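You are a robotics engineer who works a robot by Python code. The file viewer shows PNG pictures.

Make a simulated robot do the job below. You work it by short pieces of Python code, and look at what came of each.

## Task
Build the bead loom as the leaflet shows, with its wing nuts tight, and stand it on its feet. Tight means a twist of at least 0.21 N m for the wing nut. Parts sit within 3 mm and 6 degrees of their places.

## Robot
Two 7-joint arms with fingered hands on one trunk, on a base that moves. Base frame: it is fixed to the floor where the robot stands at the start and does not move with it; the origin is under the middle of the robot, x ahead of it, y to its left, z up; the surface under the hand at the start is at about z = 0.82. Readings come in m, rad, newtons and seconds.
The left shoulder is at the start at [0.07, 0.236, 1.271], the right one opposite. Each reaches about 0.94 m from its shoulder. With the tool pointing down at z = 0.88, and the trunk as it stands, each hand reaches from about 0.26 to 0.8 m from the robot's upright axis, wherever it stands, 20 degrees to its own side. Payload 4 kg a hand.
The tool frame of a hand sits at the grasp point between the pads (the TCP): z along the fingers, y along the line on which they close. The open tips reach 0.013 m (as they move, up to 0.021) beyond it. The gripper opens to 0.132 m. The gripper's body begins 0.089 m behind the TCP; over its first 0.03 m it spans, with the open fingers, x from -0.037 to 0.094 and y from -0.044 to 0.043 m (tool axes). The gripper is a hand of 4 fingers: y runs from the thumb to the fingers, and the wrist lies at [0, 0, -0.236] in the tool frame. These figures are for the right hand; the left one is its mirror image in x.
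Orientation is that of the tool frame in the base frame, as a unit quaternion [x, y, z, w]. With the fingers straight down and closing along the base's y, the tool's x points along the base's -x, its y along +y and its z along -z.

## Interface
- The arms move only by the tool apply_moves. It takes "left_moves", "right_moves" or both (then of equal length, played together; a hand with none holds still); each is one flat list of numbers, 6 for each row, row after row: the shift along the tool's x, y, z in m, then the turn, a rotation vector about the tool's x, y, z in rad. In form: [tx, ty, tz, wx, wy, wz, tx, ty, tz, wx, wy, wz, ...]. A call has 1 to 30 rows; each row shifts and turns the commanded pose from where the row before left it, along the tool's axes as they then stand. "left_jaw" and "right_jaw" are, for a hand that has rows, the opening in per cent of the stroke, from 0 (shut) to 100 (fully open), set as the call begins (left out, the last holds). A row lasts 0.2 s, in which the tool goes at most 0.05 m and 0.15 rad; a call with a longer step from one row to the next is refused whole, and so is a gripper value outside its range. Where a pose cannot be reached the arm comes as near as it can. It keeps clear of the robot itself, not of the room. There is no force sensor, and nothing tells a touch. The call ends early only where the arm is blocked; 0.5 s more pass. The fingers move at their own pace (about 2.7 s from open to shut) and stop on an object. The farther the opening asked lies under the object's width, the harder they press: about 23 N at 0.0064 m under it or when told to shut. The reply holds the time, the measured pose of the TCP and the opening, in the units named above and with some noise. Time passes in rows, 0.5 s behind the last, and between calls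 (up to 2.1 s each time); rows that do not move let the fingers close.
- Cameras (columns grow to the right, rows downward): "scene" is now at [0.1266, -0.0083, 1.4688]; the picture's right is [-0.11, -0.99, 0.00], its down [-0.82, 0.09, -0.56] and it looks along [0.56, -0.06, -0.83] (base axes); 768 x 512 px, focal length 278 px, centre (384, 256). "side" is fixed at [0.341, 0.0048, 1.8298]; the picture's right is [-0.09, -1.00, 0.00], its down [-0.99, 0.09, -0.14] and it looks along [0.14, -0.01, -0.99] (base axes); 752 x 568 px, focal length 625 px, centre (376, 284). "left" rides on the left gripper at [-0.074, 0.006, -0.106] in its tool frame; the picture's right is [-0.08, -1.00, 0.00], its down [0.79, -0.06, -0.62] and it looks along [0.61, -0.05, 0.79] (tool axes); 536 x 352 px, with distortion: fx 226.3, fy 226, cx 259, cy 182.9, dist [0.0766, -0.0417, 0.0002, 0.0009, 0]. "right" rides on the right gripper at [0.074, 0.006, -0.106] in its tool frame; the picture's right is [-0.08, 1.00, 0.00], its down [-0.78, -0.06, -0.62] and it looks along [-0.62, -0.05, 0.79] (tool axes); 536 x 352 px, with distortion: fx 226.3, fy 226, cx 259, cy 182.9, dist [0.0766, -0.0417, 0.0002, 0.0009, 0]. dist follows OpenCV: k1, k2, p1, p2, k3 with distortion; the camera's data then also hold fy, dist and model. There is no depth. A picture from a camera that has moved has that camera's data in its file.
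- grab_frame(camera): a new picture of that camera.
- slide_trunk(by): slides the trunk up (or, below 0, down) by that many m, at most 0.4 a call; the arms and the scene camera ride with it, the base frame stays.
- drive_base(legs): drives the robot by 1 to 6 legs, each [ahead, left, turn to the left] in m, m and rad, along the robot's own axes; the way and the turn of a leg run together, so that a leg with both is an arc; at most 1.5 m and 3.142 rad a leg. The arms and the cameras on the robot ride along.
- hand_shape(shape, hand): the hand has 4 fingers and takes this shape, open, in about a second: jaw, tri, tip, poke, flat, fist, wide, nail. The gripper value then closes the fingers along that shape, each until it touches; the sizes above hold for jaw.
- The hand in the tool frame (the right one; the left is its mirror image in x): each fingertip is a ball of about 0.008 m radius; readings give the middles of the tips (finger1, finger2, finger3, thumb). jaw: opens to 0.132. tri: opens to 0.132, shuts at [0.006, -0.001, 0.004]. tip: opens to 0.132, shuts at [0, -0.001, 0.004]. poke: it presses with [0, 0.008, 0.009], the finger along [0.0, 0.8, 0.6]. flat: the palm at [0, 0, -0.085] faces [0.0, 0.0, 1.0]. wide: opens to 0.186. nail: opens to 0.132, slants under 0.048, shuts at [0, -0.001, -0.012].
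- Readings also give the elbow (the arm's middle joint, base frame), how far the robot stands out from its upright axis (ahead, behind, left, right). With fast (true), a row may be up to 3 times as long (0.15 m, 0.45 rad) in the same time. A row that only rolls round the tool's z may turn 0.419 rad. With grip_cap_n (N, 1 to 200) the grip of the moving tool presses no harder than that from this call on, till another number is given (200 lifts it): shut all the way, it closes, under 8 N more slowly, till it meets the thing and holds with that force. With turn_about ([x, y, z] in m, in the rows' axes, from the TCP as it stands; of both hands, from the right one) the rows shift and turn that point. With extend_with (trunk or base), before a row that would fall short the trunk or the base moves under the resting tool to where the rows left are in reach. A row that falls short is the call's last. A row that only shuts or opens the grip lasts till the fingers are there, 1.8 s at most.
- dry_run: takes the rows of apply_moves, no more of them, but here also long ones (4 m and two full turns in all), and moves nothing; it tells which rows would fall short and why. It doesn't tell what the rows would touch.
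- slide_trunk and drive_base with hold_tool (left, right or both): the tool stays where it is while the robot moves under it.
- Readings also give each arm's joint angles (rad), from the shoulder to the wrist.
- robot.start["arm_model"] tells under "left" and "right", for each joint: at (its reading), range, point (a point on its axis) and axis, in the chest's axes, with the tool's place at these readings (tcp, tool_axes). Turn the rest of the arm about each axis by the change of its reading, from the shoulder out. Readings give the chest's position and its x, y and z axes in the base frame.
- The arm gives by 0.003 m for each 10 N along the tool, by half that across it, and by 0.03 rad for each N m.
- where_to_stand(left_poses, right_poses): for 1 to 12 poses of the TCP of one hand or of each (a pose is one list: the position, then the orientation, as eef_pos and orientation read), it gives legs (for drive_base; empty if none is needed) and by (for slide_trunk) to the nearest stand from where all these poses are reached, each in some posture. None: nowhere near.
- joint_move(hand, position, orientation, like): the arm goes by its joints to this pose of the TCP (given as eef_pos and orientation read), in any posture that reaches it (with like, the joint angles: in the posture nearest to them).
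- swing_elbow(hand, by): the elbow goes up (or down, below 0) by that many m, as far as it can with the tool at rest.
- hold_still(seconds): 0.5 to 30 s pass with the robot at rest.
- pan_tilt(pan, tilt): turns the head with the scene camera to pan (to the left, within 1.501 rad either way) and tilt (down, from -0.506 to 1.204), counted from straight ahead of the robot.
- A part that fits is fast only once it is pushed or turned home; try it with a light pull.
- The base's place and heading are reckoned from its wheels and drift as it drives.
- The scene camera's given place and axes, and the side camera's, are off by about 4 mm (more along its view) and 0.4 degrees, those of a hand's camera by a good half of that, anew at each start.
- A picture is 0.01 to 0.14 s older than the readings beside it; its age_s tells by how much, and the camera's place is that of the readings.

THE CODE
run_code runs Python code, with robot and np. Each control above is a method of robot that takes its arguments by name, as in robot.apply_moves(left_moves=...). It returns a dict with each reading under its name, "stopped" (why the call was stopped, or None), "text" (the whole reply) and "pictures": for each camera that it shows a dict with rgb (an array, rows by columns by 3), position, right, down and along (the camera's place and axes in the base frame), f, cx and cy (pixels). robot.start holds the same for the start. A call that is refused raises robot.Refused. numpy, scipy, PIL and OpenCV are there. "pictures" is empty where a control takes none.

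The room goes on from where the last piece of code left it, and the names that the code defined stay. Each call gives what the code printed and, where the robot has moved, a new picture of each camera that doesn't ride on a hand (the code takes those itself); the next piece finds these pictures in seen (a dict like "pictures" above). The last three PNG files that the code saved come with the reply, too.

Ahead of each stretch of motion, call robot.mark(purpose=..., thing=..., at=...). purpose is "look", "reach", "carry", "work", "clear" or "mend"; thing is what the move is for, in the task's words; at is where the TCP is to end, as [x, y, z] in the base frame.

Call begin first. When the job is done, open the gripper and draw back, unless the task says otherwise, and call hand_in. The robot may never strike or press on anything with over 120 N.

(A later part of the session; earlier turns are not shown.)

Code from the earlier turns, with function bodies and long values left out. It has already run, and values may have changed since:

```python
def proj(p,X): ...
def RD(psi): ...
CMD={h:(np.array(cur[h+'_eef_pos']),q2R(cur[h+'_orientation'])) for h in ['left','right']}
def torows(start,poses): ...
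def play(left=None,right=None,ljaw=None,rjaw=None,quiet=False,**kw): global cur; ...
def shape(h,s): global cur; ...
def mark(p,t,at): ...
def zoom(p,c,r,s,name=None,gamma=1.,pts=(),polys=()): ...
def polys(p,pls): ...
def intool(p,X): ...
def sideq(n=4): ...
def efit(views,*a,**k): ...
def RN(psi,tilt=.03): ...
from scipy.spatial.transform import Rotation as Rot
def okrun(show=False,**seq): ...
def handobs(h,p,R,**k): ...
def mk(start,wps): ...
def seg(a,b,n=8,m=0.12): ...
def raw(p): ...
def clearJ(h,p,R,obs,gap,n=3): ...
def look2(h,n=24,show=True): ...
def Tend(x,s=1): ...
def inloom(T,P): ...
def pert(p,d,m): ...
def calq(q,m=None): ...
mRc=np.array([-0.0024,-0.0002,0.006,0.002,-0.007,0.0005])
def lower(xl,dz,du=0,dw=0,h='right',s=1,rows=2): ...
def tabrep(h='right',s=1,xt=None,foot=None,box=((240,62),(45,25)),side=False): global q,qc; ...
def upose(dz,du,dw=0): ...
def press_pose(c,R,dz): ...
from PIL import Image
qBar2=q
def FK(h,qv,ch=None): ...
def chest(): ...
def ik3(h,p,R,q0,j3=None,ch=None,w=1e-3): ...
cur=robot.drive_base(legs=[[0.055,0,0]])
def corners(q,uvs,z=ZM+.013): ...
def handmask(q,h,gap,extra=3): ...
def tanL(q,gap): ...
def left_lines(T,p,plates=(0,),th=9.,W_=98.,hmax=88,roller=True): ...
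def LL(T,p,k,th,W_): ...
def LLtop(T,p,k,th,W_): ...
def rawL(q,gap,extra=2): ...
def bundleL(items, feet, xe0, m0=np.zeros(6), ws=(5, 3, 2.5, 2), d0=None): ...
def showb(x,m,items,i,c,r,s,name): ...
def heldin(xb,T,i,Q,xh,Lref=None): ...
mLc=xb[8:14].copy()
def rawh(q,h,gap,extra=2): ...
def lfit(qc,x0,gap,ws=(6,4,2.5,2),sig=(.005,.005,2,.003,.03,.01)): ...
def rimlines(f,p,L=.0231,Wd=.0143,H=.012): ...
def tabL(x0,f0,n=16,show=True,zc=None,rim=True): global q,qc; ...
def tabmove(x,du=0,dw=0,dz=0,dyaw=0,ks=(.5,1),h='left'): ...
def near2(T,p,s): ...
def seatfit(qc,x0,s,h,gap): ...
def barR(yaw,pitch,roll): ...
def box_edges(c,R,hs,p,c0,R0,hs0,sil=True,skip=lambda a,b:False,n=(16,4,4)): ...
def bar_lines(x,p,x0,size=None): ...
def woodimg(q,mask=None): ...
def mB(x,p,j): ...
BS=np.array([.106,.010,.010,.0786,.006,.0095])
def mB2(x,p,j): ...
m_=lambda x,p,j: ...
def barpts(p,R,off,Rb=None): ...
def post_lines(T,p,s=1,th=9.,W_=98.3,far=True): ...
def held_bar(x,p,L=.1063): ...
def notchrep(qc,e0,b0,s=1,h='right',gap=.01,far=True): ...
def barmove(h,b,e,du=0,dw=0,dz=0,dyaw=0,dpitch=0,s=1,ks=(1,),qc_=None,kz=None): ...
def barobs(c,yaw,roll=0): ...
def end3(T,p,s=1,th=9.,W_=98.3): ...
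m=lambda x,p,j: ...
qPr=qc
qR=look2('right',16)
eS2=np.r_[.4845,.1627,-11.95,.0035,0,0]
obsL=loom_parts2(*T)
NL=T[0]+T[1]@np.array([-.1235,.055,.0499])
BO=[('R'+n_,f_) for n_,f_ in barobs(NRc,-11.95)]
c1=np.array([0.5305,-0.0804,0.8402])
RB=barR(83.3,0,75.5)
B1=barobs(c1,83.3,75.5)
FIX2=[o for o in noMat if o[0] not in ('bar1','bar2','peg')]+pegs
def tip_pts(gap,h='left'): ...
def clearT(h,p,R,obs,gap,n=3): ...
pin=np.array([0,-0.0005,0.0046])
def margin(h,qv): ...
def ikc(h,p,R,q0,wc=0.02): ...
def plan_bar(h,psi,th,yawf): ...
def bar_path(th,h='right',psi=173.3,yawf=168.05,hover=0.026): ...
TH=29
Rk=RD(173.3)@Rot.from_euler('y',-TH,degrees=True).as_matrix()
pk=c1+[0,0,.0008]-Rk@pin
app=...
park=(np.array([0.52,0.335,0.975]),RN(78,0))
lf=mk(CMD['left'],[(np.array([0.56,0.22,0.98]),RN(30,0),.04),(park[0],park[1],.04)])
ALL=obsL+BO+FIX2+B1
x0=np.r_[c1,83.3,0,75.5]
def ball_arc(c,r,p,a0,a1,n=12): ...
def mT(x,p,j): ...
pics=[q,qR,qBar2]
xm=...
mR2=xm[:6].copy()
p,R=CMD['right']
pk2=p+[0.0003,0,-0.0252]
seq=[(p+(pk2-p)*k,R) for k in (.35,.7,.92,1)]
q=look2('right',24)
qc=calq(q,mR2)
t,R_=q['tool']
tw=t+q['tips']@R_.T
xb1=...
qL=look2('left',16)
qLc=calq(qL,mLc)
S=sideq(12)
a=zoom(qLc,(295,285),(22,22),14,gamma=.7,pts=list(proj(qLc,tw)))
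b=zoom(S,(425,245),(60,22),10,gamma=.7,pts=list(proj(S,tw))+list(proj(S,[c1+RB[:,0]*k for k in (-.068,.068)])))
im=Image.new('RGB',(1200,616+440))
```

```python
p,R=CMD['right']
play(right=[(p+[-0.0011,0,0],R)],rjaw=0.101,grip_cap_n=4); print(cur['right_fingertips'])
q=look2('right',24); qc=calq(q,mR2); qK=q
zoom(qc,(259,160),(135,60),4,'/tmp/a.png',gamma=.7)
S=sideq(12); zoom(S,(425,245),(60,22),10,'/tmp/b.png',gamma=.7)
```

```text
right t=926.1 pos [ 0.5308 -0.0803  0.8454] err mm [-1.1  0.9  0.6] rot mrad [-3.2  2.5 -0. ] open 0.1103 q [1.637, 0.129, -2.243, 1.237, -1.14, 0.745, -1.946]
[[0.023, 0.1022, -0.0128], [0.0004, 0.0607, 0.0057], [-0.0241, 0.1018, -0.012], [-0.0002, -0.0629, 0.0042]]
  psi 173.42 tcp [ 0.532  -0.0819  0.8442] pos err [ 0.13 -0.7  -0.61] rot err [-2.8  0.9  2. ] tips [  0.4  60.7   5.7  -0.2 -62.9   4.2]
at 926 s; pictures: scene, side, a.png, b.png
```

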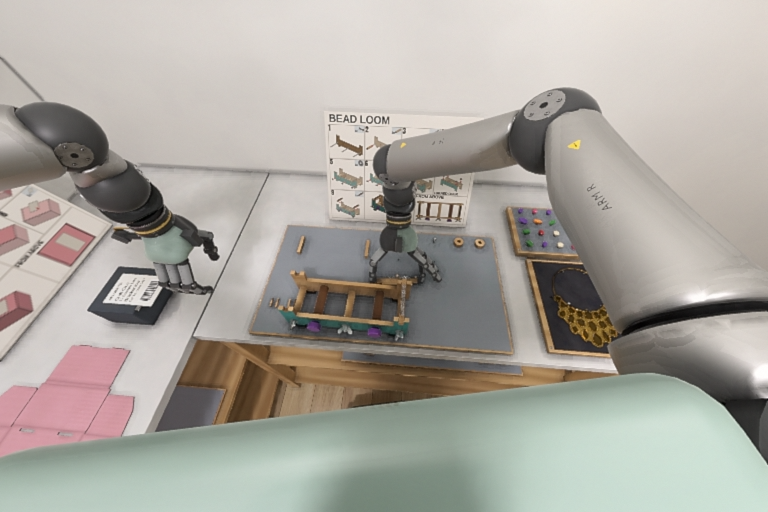

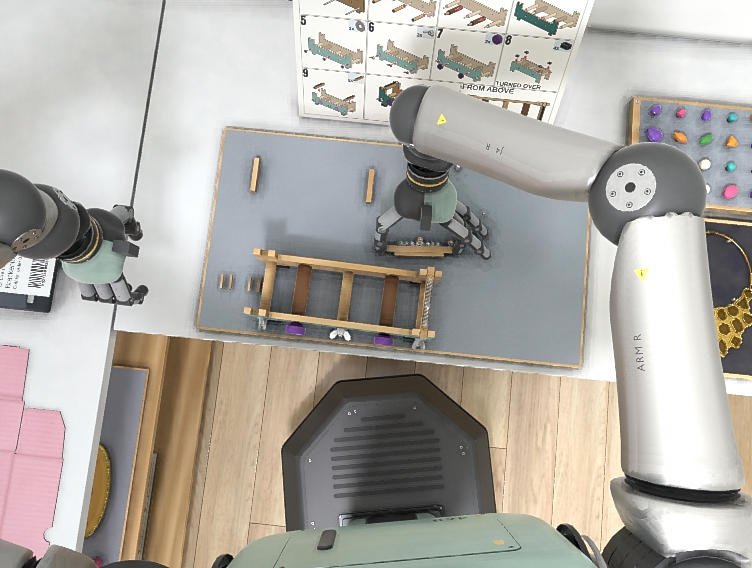

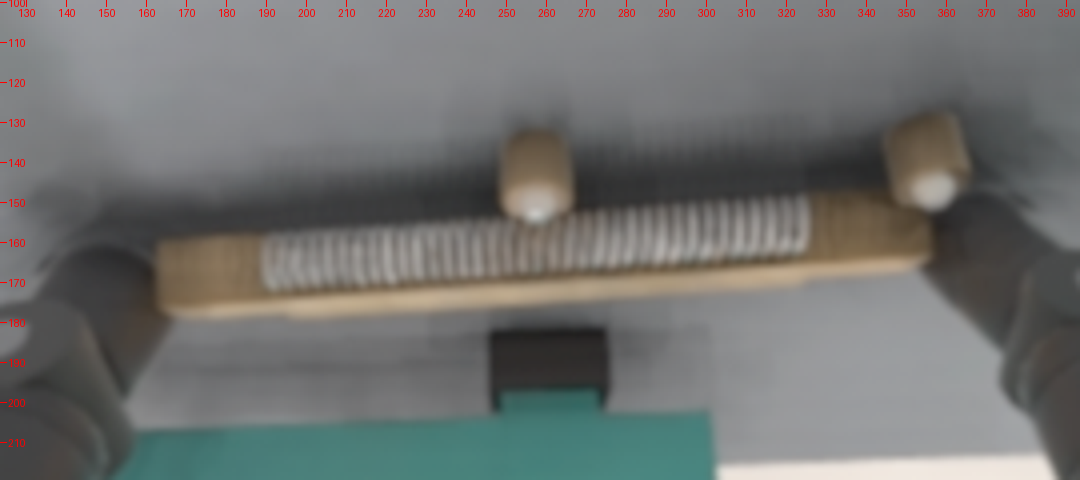

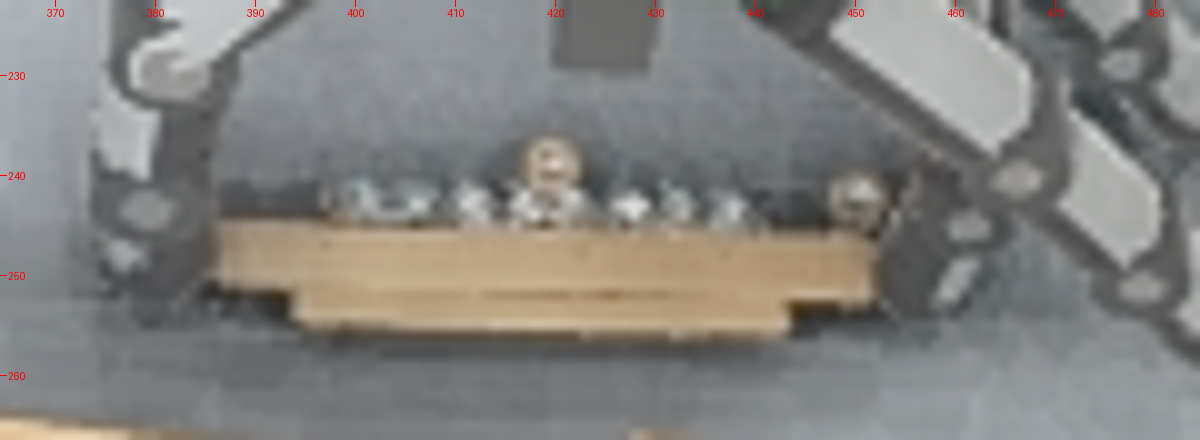

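```python
p,R=CMD['right']; pk3=p-[0,0,.0008]
play(right=[(pk3,R),(pk3,R)]); print(cur['right_fingertips'])
qK2=look2('right',16)
mark('mend','fallen spring bar: lift and right it',NL+[0,0,.03])
play(right=[(pk3+[-0.0003,0,.003],R),(pk3+[-0.0005,0,.008],R),(pk3+[0,0,.015],R)]); print(cur['right_fingertips'])
q=look2('right',16); qK3=q
a=zoom(qK2,(259,165),(135,40),4,gamma=.7); b=zoom(q,(259,165),(135,40),4,gamma=.7)
im=Image.new('RGB',(1080,640)); im.paste(a,(0,0)); im.paste(b,(0,320)); im.save('/tmp/a.png')
S=sideq(12); zoom(S,(425,245),(60,22),10,'/tmp/b.png',gamma=.7)
```

```text
right t=927.2 pos [ 0.5308 -0.0823  0.8447] err mm [-1.1 -1.1  0.7] rot mrad [-5.2  2.6  0.5] open 0.1024 q [1.637, 0.129, -2.244, 1.237, -1.14, 0.745, -1.948]
[[0.0233, 0.091, -0.0041], [-0.0006, 0.0578, 0.0059], [-0.0234, 0.0896, -0.0029], [-0.0004, -0.0626, 0.0038]]
  psi 173.35 tcp [ 0.5319 -0.0828  0.8453] pos err [ 0.03 -1.7   1.26] rot err [-3.3  3.3  0.8] tips [ -0.6  57.8   5.9  -0.4 -62.6   3.8]
right t=928.2 pos [ 0.5312 -0.0811  0.8589] err mm [-0.7  0.1 -0.1] rot mrad [-3.2  2.5 -0. ] open 0.1023 q [1.665, 0.143, -2.231, 1.267, -1.154, 0.75, -1.941]
[[0.0229, 0.0874, -0.0013], [-0.0006, 0.0578, 0.0059], [-0.0225, 0.0854, -0.0014], [-0.0004, -0.0626, 0.0038]]
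  psi 173.4 tcp [ 0.5327 -0.0814  0.8589] pos err [ 0.82 -0.22 -0.13] rot err [-1.8  1.4  1.8] tips [ -0.6  57.8   5.9  -0.4 -62.6   3.8]
at 928 s; pictures: scene, side, a.png, b.png
```

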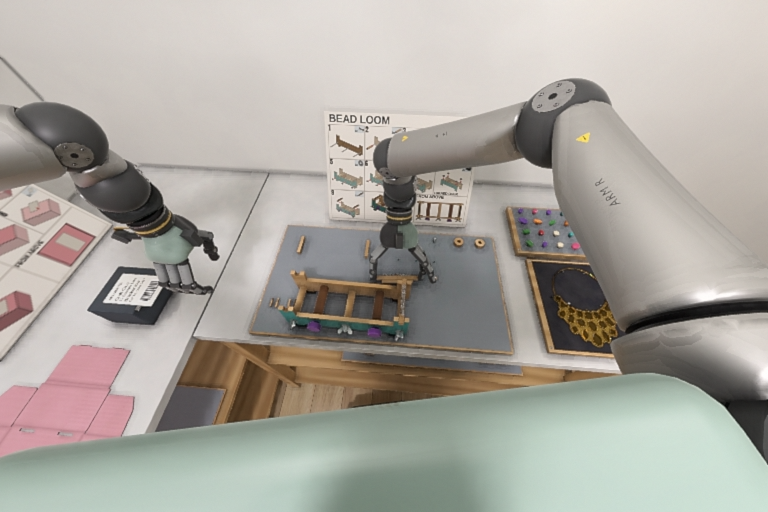

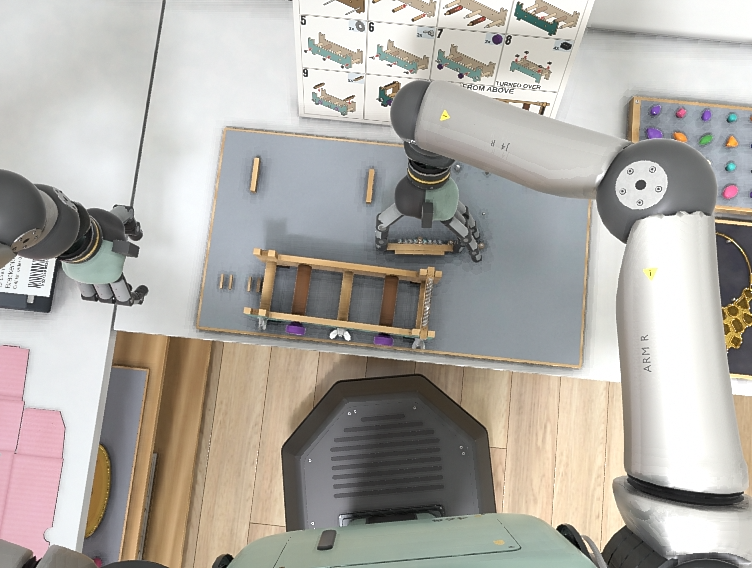

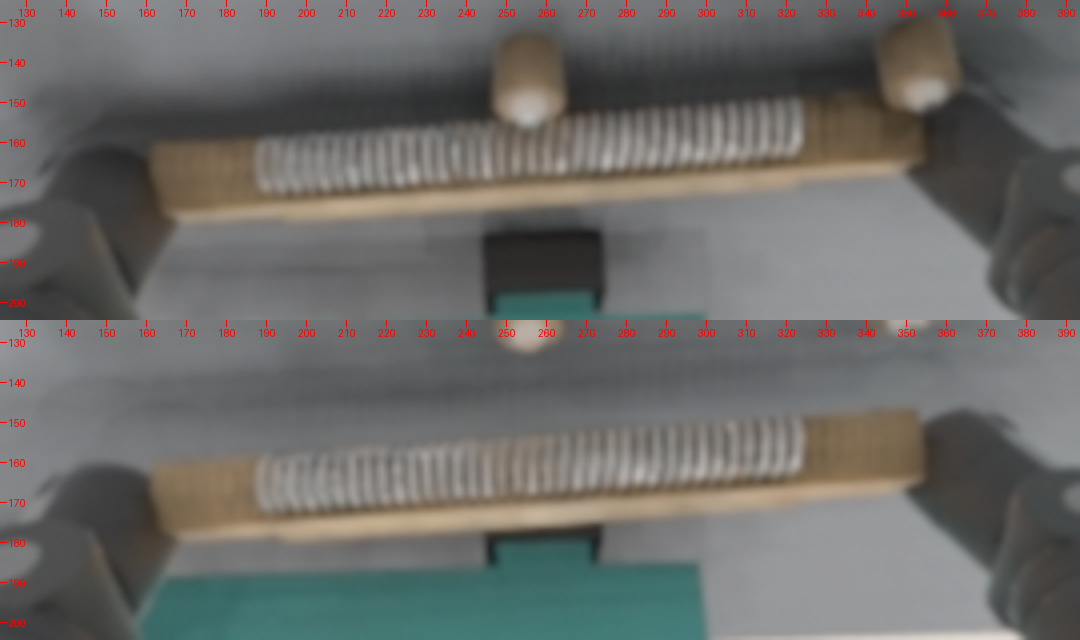

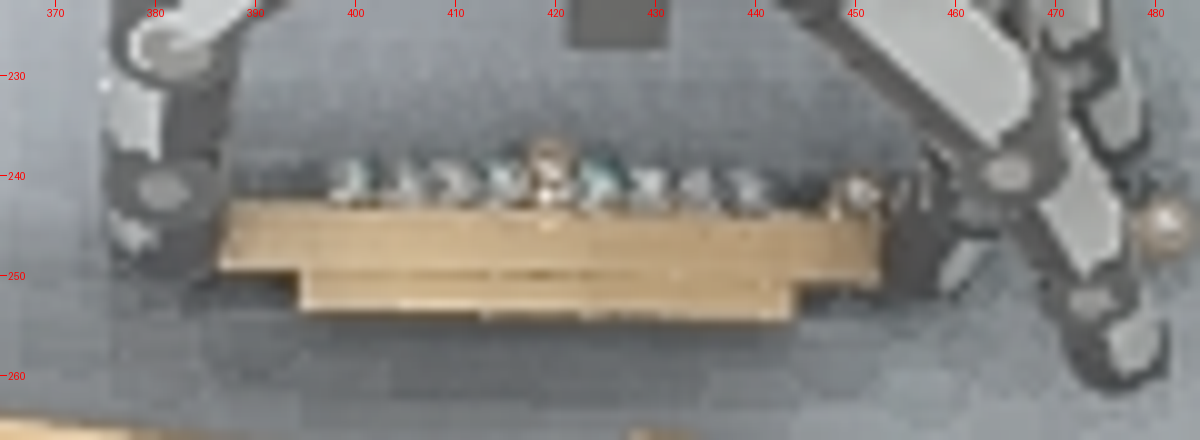

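```python
p,R=CMD['right']; relB=RB.T@R            # hand relative to the bar
offB=R.T@(c1+[0,0.0005,0.0148]-p); print(offB*1e3)    # beam centre in the tool frame
def hand_for(c,yaw,roll): Rh=barR(yaw,0,roll)@relB; return np.array(c)-Rh@offB,Rh
cs=p+R@offB; cend=NL+[0,0,0.024]
N=24; car=[]; bars=[]
for k in np.linspace(0,1,N+1)[1:]:
    sm=lambda t:(lambda t:t*t*(3-2*t))(np.clip(t,0,1))
    ky=sm((k-0.15)/0.8); kr=sm((k-0.1)/0.75); kx=sm((k-0.18)/0.75)
    c=cs*(1-kx)+cend*kx; c[0]+=0.035*np.sin(np.pi*sm(k/0.95)); c[2]=cs[2]+(0.965-cs[2])*sm(k/0.42)+(cend[2]-0.965)*sm((k-0.7)/0.3)
    yaw=83.3+(168.05-83.3)*ky; roll=75.5*(1-kr); car.append(hand_for(c,yaw,roll)); bars.append((c,yaw,roll))
rows=np.array(torows(CMD['right'],car)).reshape(-1,6); print(np.linalg.norm(rows[:,:3],axis=1).max(),np.linalg.norm(rows[:,3:],axis=1).max())
def barclear(c,yaw,roll,obs):
    Rb=barR(yaw,0,roll); P=c+np.array([[a,0,0] for a in np.linspace(-.049,.049,21)]+[[a,0,b] for a in np.linspace(-.035,.035,15) for b in (-.007,.008)])@Rb.T
    return round(min(f(P).min() for nm,f in obs)*1e3-6,1)
OB=obsL+BO+FIX2
print([(clearT('right',*hp,OB,.103,1)[0][0],barclear(*b_,OB)) for hp,b_ in zip(car,bars)])
print(okrun(show=True,right=car+[hand_for(NL,168.05,0)]))
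hl=handobs('left',*CMD['left'],gap=.06,shape_='jaw'); print(clearT('right',*car[-1],[hl],.103,1))
```

```text
[ 0.6439 -1.0899  4.2431]
0.02107309425719288 0.15764490807188017
[(11.5, np.float64(11.5)), (18.2, np.float64(18.8)), (29.4, np.float64(30.5)), (39.3, np.float64(38.2)), (43.6, np.float64(42.6)), (50.1, np.float64(47.7)), (57.1, np.float64(52.8)), (63.1, np.float64(60.4)), (66.3, np.float64(67.7)), (65.4, np.float64(66.8)), (61.9, np.float64(62.7)), (60.0, np.float64(58.9)), (59.8, np.float64(56.5)), (51.7, np.float64(56.0)), (50.3, np.float64(50.4)), (45.8, np.float64(43.8)), (35.3, np.float64(36.9)), (28.8, np.float64(29.1)), (25.1, np.float64(22.0)), (21.4, np.float64(17.4)), (18.2, np.float64(13.4)), (15.7, np.float64(10.3)), (13.5, np.float64(7.9)), (12.6, np.float64(7.0))]
every row is in reach
right fingertips at the last pose, as now bent (base frame): [[0.573, 0.157, 0.941], [0.542, 0.152, 0.92], [0.565, 0.126, 0.908], [0.424, 0.176, 0.921]]
True
[(117.4, 'left hand', 'body')]
at 928 s; pictures: scene, side
```

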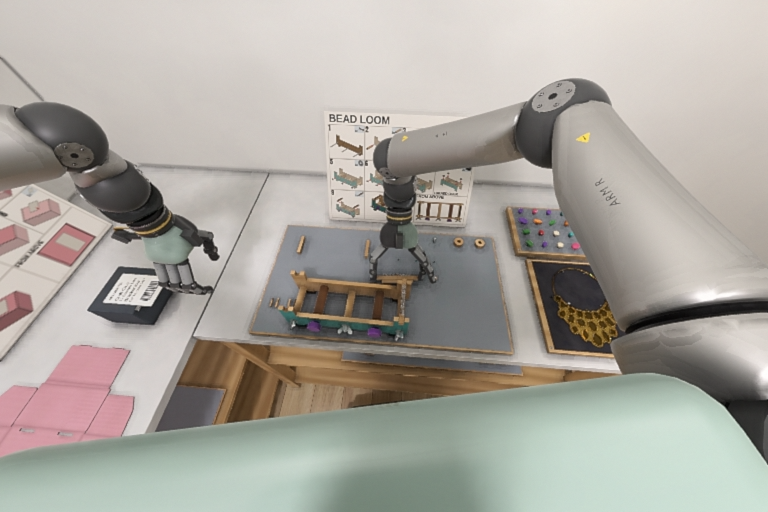

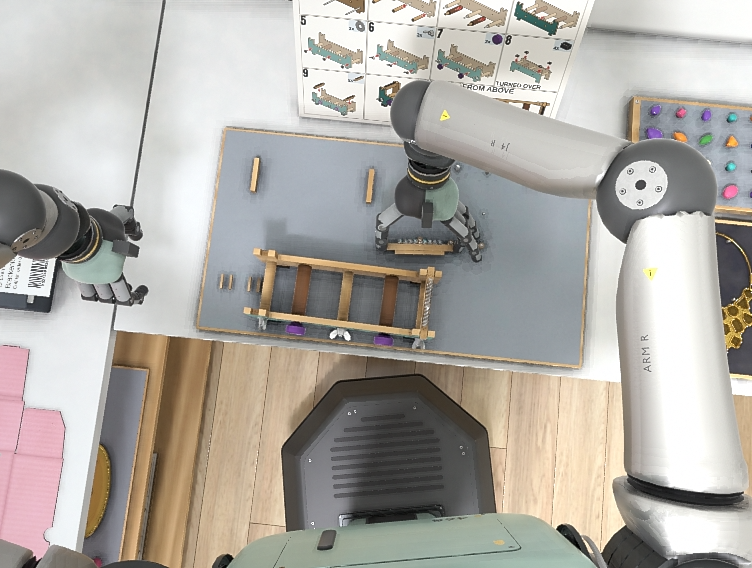

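```python
import inspect
from scipy.spatial.transform import Slerp, RotationSpline
from scipy.interpolate import CubicSpline
allp=[CMD['right']]+list(car); tt=np.linspace(0,1,len(allp))
cs=CubicSpline(tt,np.array([a[0] for a in allp])); rs=RotationSpline(tt,Rot.from_matrix([a[1] for a in allp]))
car2=[(cs(k),rs(k).as_matrix()) for k in np.linspace(0,1,29)[1:]]
rw=np.array(torows(CMD['right'],car2)).reshape(-1,6)
print(np.linalg.norm(rw[:,:3],axis=1).round(4).max(),np.linalg.norm(rw[:,3:],axis=1).round(4).max())
for p,R in car2:
    c=p+R@offB; Rb=R@relB.T
    yaw=np.degrees(np.arctan2(Rb[1,0],Rb[0,0])); roll=np.degrees(np.arctan2(Rb[2,1],Rb[2,2]))
    print(c.round(4),round(yaw,1),round(roll,1),barclear(c,yaw,roll,OB),clearT('right',p,R,OB,0.1063,2))
print(okrun(show=True,right=car2))
print([n for n,f in OB])
```

```text
0.0181 0.1352
[ 0.531  -0.0799  0.8573] 83.3 75.5 10.8 [(11.6, 'peg', 'f2.0'), (13.8, 'peg', 'spare')]
[ 0.5323 -0.0799  0.8635] 83.3 75.5 16.2 [(16.3, 'peg', 'f2.0'), (19.6, 'peg', 'spare')]
[ 0.5344 -0.0799  0.8728] 83.3 75.5 25.1 [(24.5, 'peg', 'f2.0'), (28.7, 'peg', 'spare')]
[ 0.5372 -0.0799  0.8845] 83.3 74.8 36.1 [(35.5, 'peg', 'f2.0'), (37.2, 'wood', 'th.0')]
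[ 0.5405 -0.0798  0.8977] 83.6 73.2 39.2 [(40.1, 'wood', 'th.0'), (48.3, 'peg', 'f2.0')]
[ 0.5441 -0.0784  0.9117] 84.9 70.8 43.5 [(44.3, 'wood', 'th.0'), (61.1, 'wood post', 'f2.0')]
[ 0.5473 -0.0739  0.9255] 86.9 67.6 47.7 [(49.8, 'wood', 'th.0'), (63.8, 'wood post', 'f2.0')]
[ 0.5501 -0.0667  0.9385] 89.8 63.9 51.8 [(55.9, 'wood', 'th.0'), (66.6, 'Rbeam', 'f2.0')]
[ 0.5522 -0.0571  0.9497] 93.3 59.6 58.1 [(61.3, 'wood', 'th.0'), (70.6, 'Rbeam', 'f2.0')]
[ 0.5535 -0.0455  0.9584] 97.4 55.0 64.7 [(65.1, 'wood', 'th.0'), (75.7, 'Rbeam', 'f2.0')]
[ 0.5537 -0.0321  0.9636] 102.0 50.0 67.8 [(66.1, 'wood', 'th.0'), (80.0, 'Rbeam', 'f2.0')]
[ 0.5528 -0.0172  0.9652] 107.0 44.7 65.8 [(64.2, 'wood', 'th.0'), (84.4, 'Rbeam', 'f2.0')]
[ 0.5507 -0.0013  0.965 ] 112.3 39.4 62.1 [(61.2, 'wood', 'th.0'), (82.2, 'wood post', 'th.0')]
[0.5473 0.0155 0.965 ] 117.8 34.0 58.9 [(59.9, 'wood', 'th.0'), (70.5, 'wood post', 'th.0')]
[0.5428 0.0327 0.965 ] 123.4 28.7 56.7 [(59.8, 'wood', 'th.0'), (60.4, 'wood post', 'th.0')]
[0.5373 0.0502 0.965 ] 129.1 23.5 56.1 [(52.9, 'wood post', 'th.0'), (61.1, 'wood', 'th.0')]
[0.5309 0.0674 0.965 ] 134.7 18.6 53.2 [(50.1, 'wood post', 'th.0'), (64.8, 'wood', 'th.0')]
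[0.5241 0.0843 0.965 ] 140.2 14.1 47.0 [(52.3, 'teal post', 'th.0'), (52.3, 'wood post', 'th.0')]
[0.5171 0.1003 0.965 ] 145.4 10.0 41.9 [(41.3, 'teal post', 'th.0'), (58.3, 'wood post', 'th.0')]
[0.5102 0.1152 0.9649] 150.3 6.5 35.9 [(33.4, 'teal post', 'th.0'), (61.2, 'teal', 'th.0')]
[0.5036 0.1288 0.9636] 154.8 3.7 29.1 [(28.5, 'teal post', 'th.0'), (51.1, 'wood post', 'f2.0')]
[0.4977 0.1406 0.9611] 158.8 1.6 22.8 [(25.6, 'teal post', 'th.0'), (39.0, 'wood post', 'f2.0')]
[0.4927 0.1503 0.958 ] 162.2 0.3 18.5 [(22.5, 'teal post', 'th.0'), (30.3, 'wood post', 'f2.0')]
[0.4888 0.1577 0.9546] 164.9 -0.0 15.1 [(19.8, 'teal post', 'th.0'), (24.5, 'wood post', 'f2.0')]
[0.4861 0.1624 0.9512] 166.8 0.0 12.0 [(17.7, 'teal post', 'th.0'), (19.8, 'wood post', 'f2.0')]
[0.4848 0.1643 0.9483] 167.8 -0.0 9.5 [(15.8, 'teal post', 'th.0'), (16.5, 'wood post', 'f2.0')]
[0.4847 0.1641 0.9463] 168.1 0.0 7.7 [(14.1, 'teal post', 'th.0'), (14.6, 'wood post', 'f2.0')]
[0.4847 0.1642 0.9455] 168.0 0.0 7.0 [(13.4, 'teal post', 'th.0'), (14.0, 'wood post', 'f2.0')]
every row is in reach
right fingertips at the last pose, as now bent (base frame): [[0.573, 0.157, 0.965], [0.542, 0.153, 0.944], [0.565, 0.126, 0.932], [0.424, 0.176, 0.945]]
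True
['wood', 'wood post', 'wood tab', 'wood post', 'wood tab', 'teal', 'teal post', 'teal tab', 'teal post', 'teal tab', 'spacer0', 'rod0', 'nut0', 'spacer1', 'rod1', 'spacer2', 'rod2', 'nut2', 'roller', 'pin', 'roller', 'pin', 'wing', 'hub', 'Rbeam', 'Rbelly', 'Rspring', 'rail1', 'rail2', 'rail3', 'rail4', 'railL', 'railR', 'leaflet', 'pin', 'pin', 'pin', 'tiny', 'tiny', 'tiny', 'ring', 'ring', 'peg', 'peg', 'peg']
at 928 s; pictures: scene, side
```

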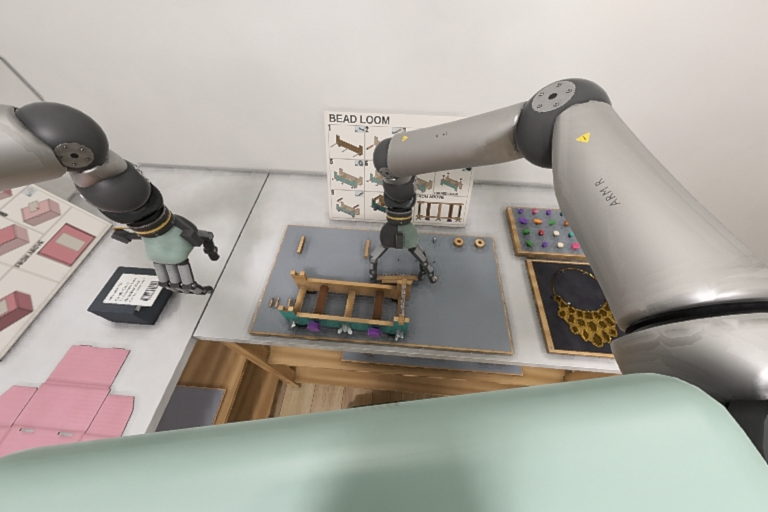

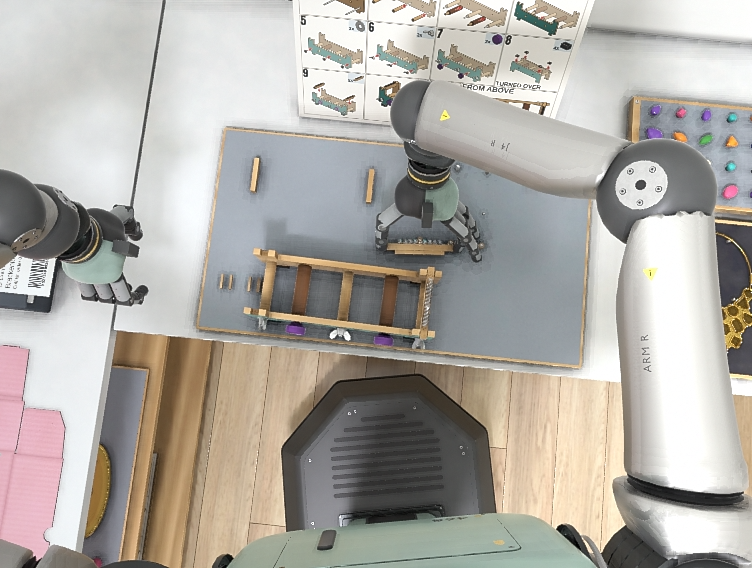

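```python
mark('carry','left spring bar',car2[-1][0])
play(right=car2)
print(np.round(cur['right_joints'],3) if 'right_joints' in cur else [k for k in cur])
qR=look2('right'); qL=look2('left')
Image.fromarray(qR['rgb']).resize((1072,704),Image.LANCZOS).save('/tmp/a.png')
Image.fromarray(qL['rgb']).resize((1072,704),Image.LANCZOS).save('/tmp/b.png')
```

```text
right t=934.2 pos [0.4842 0.1597 0.9486] err mm [-0.8 -0.8  0.6] rot mrad [-1.6  3.9 -1.1] open 0.1023 q [1.735, 0.279, -2.135, 2.032, -0.239, -0.288, -2.971]
['stopped', 'text', 't', 'left_eef_pos', 'left_orientation', 'left_opening', 'left_shape', 'left_fingertips', 'left_joint angles', 'left_elbow', 'right_eef_pos', 'right_orientation', 'right_opening', 'right_shape', 'right_fingertips', 'right_joint angles', 'right_elbow', "right joints allow a turn about the tool's z of", 'trunk travel left (down, up)', 'robot x, y, heading', 'stands out', 'chest position', 'chest axes', 'head pan, tilt', 'pictures']
  psi 257.98 tcp [0.487  0.1604 0.9487] pos err [ 1.97 -0.13  0.78] rot err [-2.7  3.6 -1.1] tips [ -0.6  57.8   5.9  -0.4 -62.6   3.8]
  psi 77.94 tcp [0.5199 0.3363 0.9748] pos err [-0.06  1.35 -0.2 ] rot err [-6.2 -0.6 -1. ] tips [ -0.2  37.5   5.    0.1 -39.1   4.2]
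at 934 s; pictures: scene, side, a.png, b.png
```

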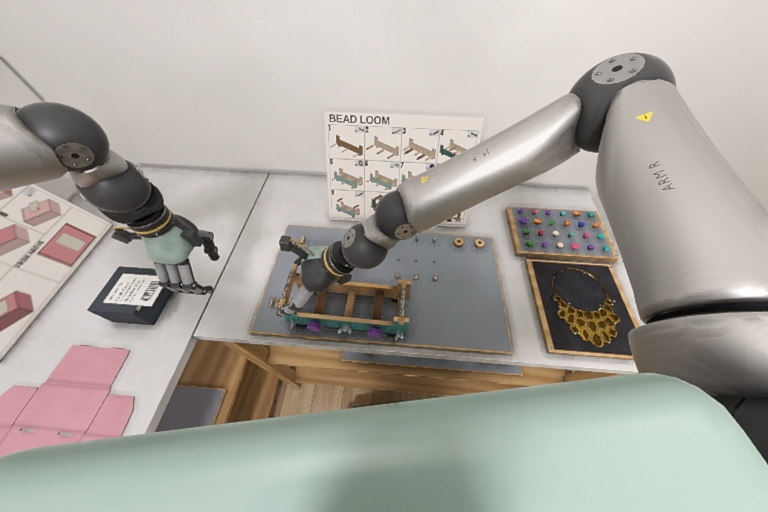

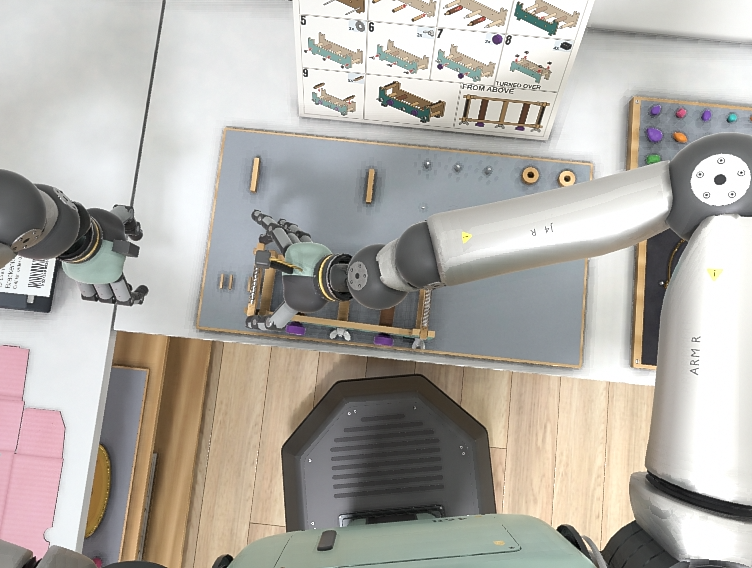

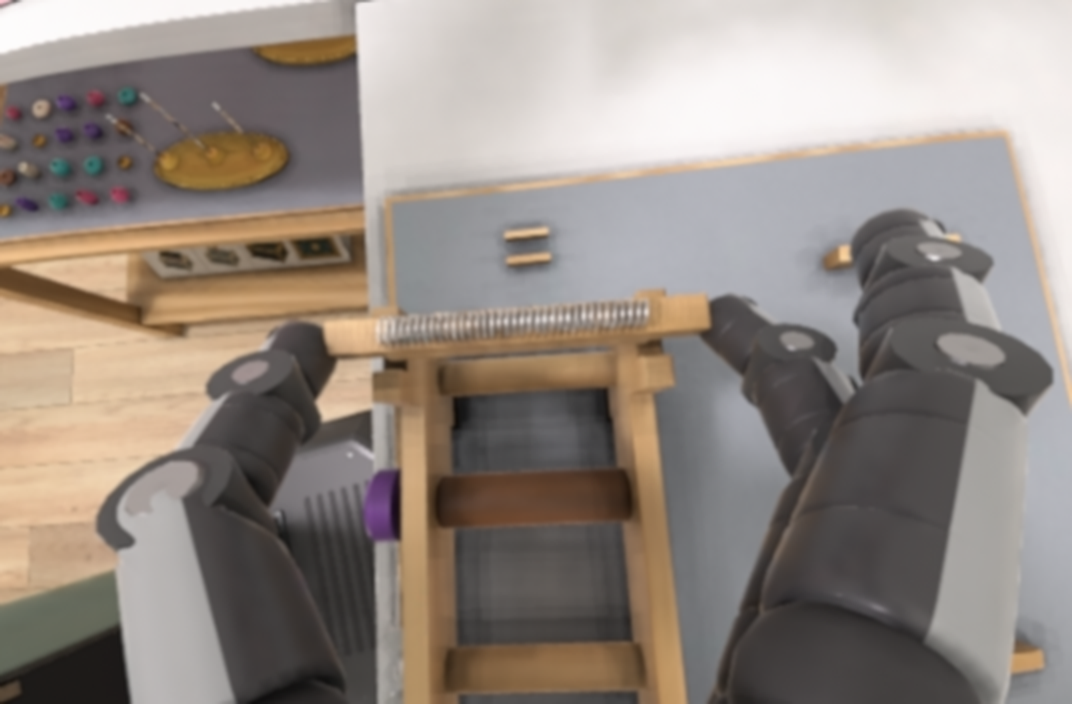

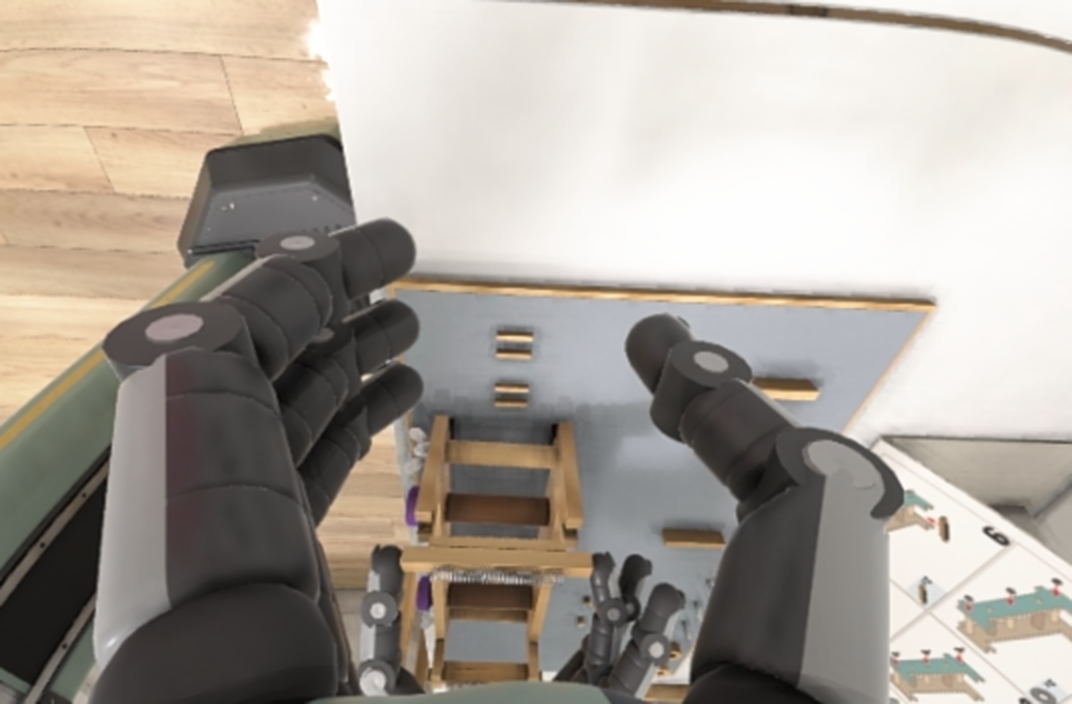

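```python
qRc=calq(qR,mRc); qLc=calq(qL,mLc)
T=Tend(eS2,-1)
def Wp(T,u,v,w,s=-1): return T[0]+T[1]@np.array([s*u,v,w+.75])*1e-3
def post_wire(T,s=-1):
    out=[]
    for w in (0,9,89.3,98.3):
        pts=[(107.5,30),(107.5,60),(118.2,60),(118.2,50),(128.8,50),(128.8,60),(139.5,60),(139.5,-18)]
        for a,b in zip(pts[:-1],pts[1:]): out.append(seg(Wp(T,*a,w,s),Wp(T,*b,w,s),10,0))
    for w0,w1 in ((0,9),(89.3,98.3)):
        for u in (107.5,118.2,128.8,139.5): out.append(seg(Wp(T,u,60,w0,s),Wp(T,u,60,w1,s),6,0))
    return out
def bar_wire(x):
    R=barR(*x[3:6]); c=np.array(x[:3]); out=[]
    for cc,hs in ((c,np.array([.05315,.005,.005])),(c-R[:,2]*.008,np.array([.0393,.00475,.003]))):
        for k in range(3):
            i,j=[a for a in range(3) if a!=k]
            for si in (-1,1):
                for sj in (-1,1):
                    a=np.zeros(3); a[i]=si*hs[i]; a[j]=sj*hs[j]; b=a.copy(); a[k]=-hs[k]; b[k]=hs[k]
                    out.append(seg(cc+R@a,cc+R@b,40 if k==0 else 6,0))
    return out
t,R=qR['tool']; cB=CMD['right'][0]+CMD['right'][1]@offB
xb=np.r_[cB,168.05,0,0]
ps=polys(qRc,post_wire(T)+bar_wire(xb))
u=proj(qRc,cB)
a=zoom(qRc,u+[0,12],(112,40),6,gamma=.8); b=zoom(qRc,u+[0,12],(112,40),6,gamma=.8,polys=ps)
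im=Image.new('RGB',(1344,960)); im.paste(a,(0,0)); im.paste(b,(0,480)); im.save('/tmp/a.png')
ps=polys(qLc,post_wire(T)+bar_wire(xb)); u=proj(qLc,cB)
a=zoom(qLc,u+[0,-12],(66,28),10,gamma=.8); b=zoom(qLc,u+[0,-12],(66,28),10,gamma=.8,polys=ps)
im=Image.new('RGB',(1320,1120)); im.paste(a,(0,0)); im.paste(b,(0,560)); im.save('/tmp/b.png')
print(qRc['position'],qLc['position'],inloom(T,qRc['position']),inloom(T,qLc['position']))
```

```text
[0.487  0.1363 1.0695] [0.5294 0.4108 1.0801] [-96.67 203.02  41.79] [-374.06  213.6    57.21]
at 934 s; pictures: a.png, b.png
```

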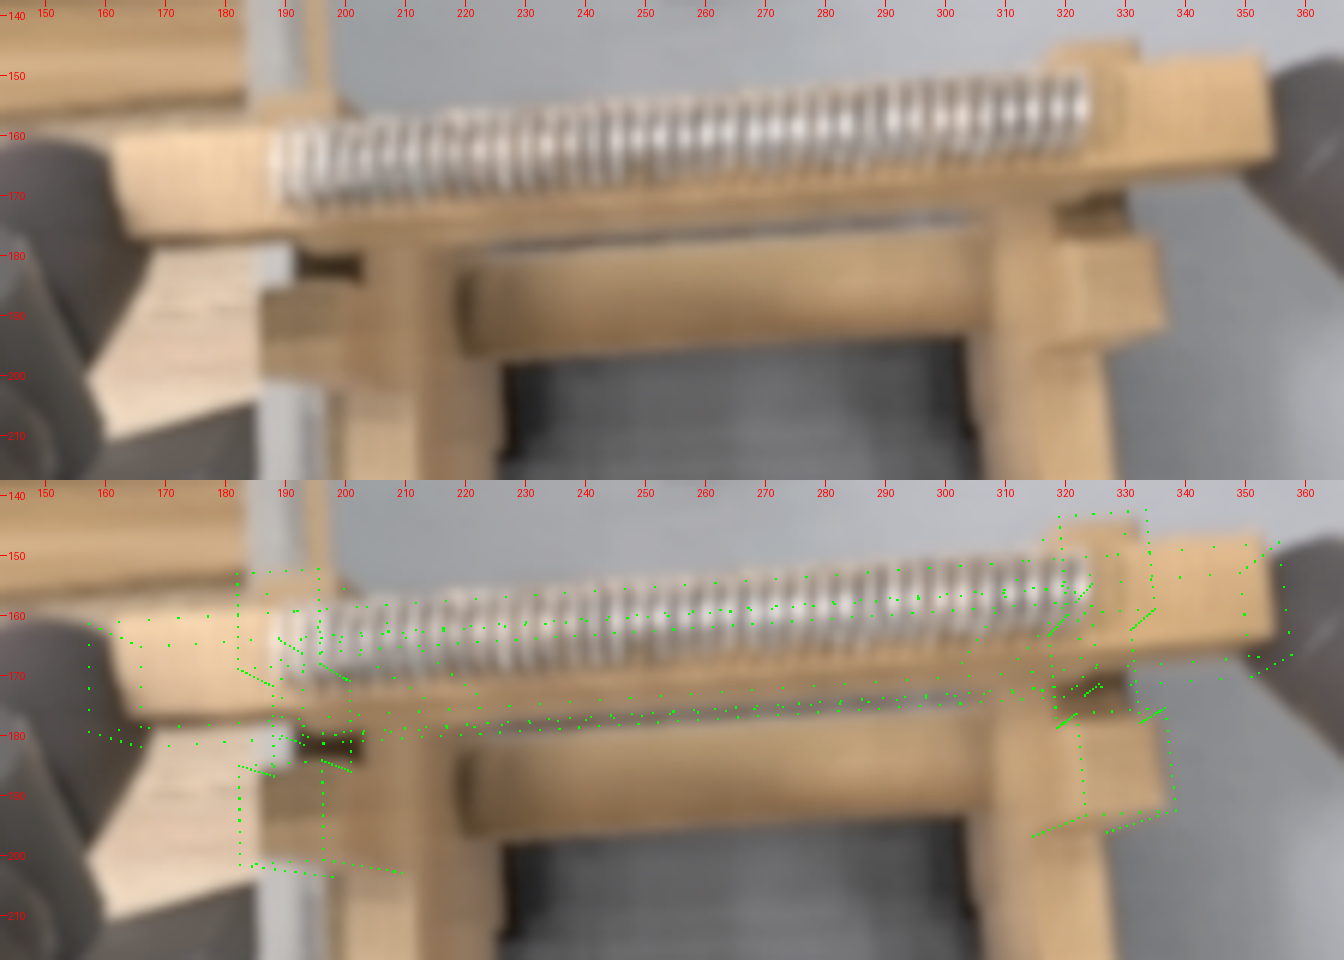

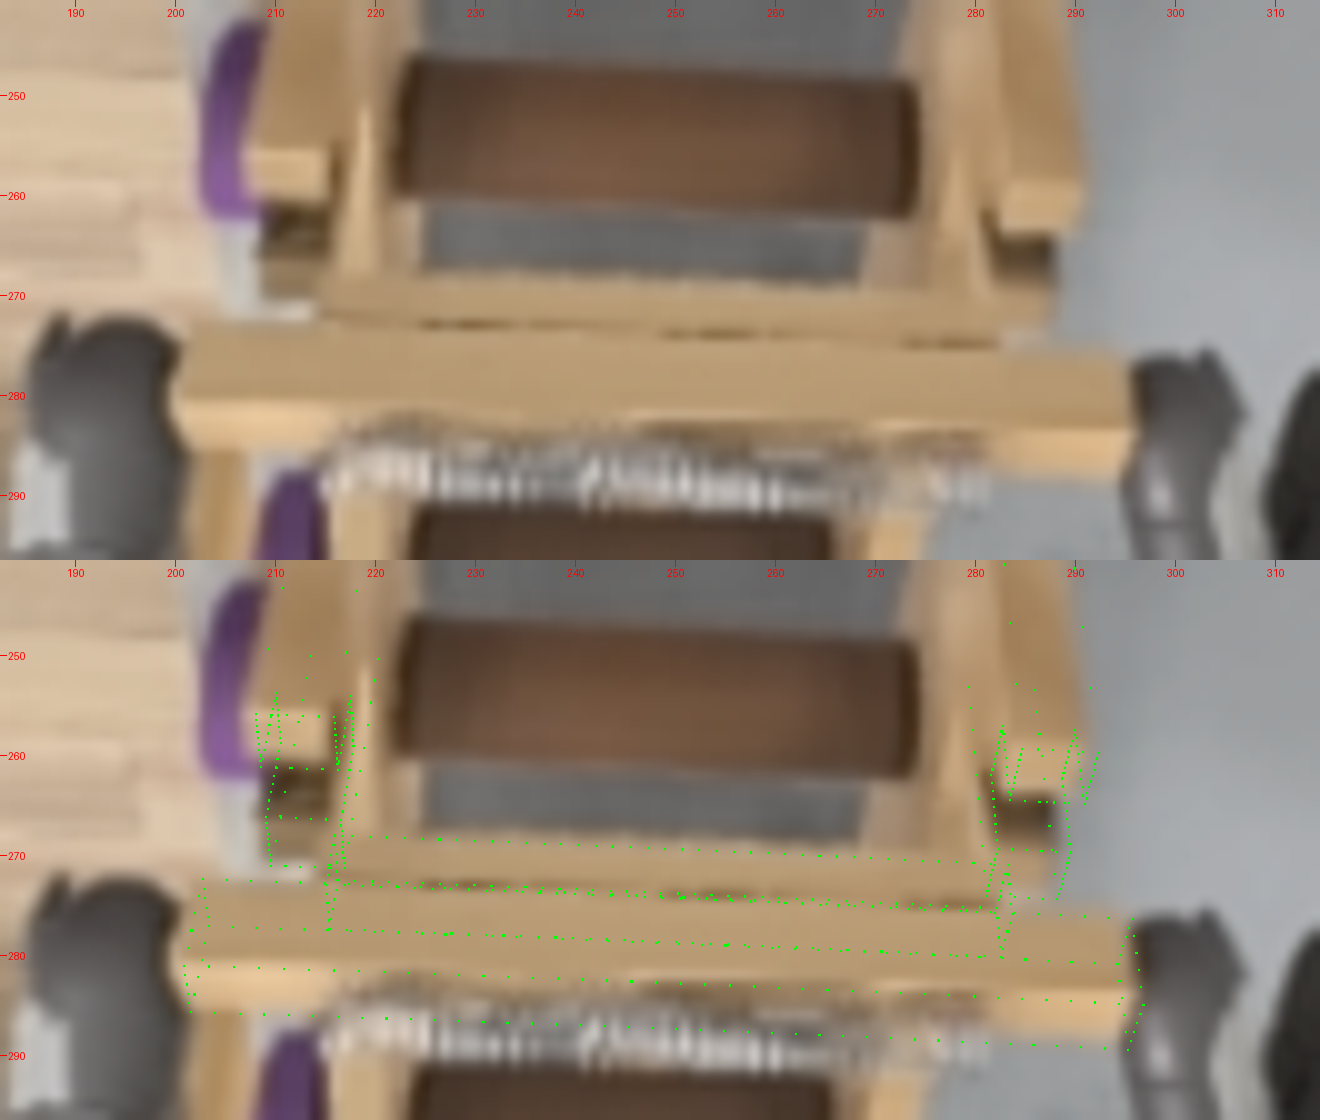

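```python
a=zoom(qRc,(185,177),(32,30),14,gamma=.8); b=zoom(qRc,(333,170),(32,30),14,gamma=.8)
im=Image.new('RGB',(1792,840)); im.paste(a,(0,0)); im.paste(b,(896,0)); im.save('/tmp/a.png')
a=zoom(qLc,(210,269),(20,22),20,gamma=.8); b=zoom(qLc,(286,272),(20,22),20,gamma=.8)
im=Image.new('RGB',(1600,880)); im.paste(a,(0,0)); im.paste(b,(800,0)); im.save('/tmp/b.png')
qS=sideq(8); u=proj(qS,cB)
a=zoom(qS,u,(30,50),10,gamma=.8); b=zoom(qS,u,(30,50),10,gamma=.8,polys=polys(qS,post_wire(T)+bar_wire(xb)))
im=Image.new('RGB',(1200,1000)); im.paste(a,(0,0)); im.paste(b,(600,0)); im.save('/tmp/c.png')
```

```text
at 934 s; pictures: a.png, b.png, c.png
```

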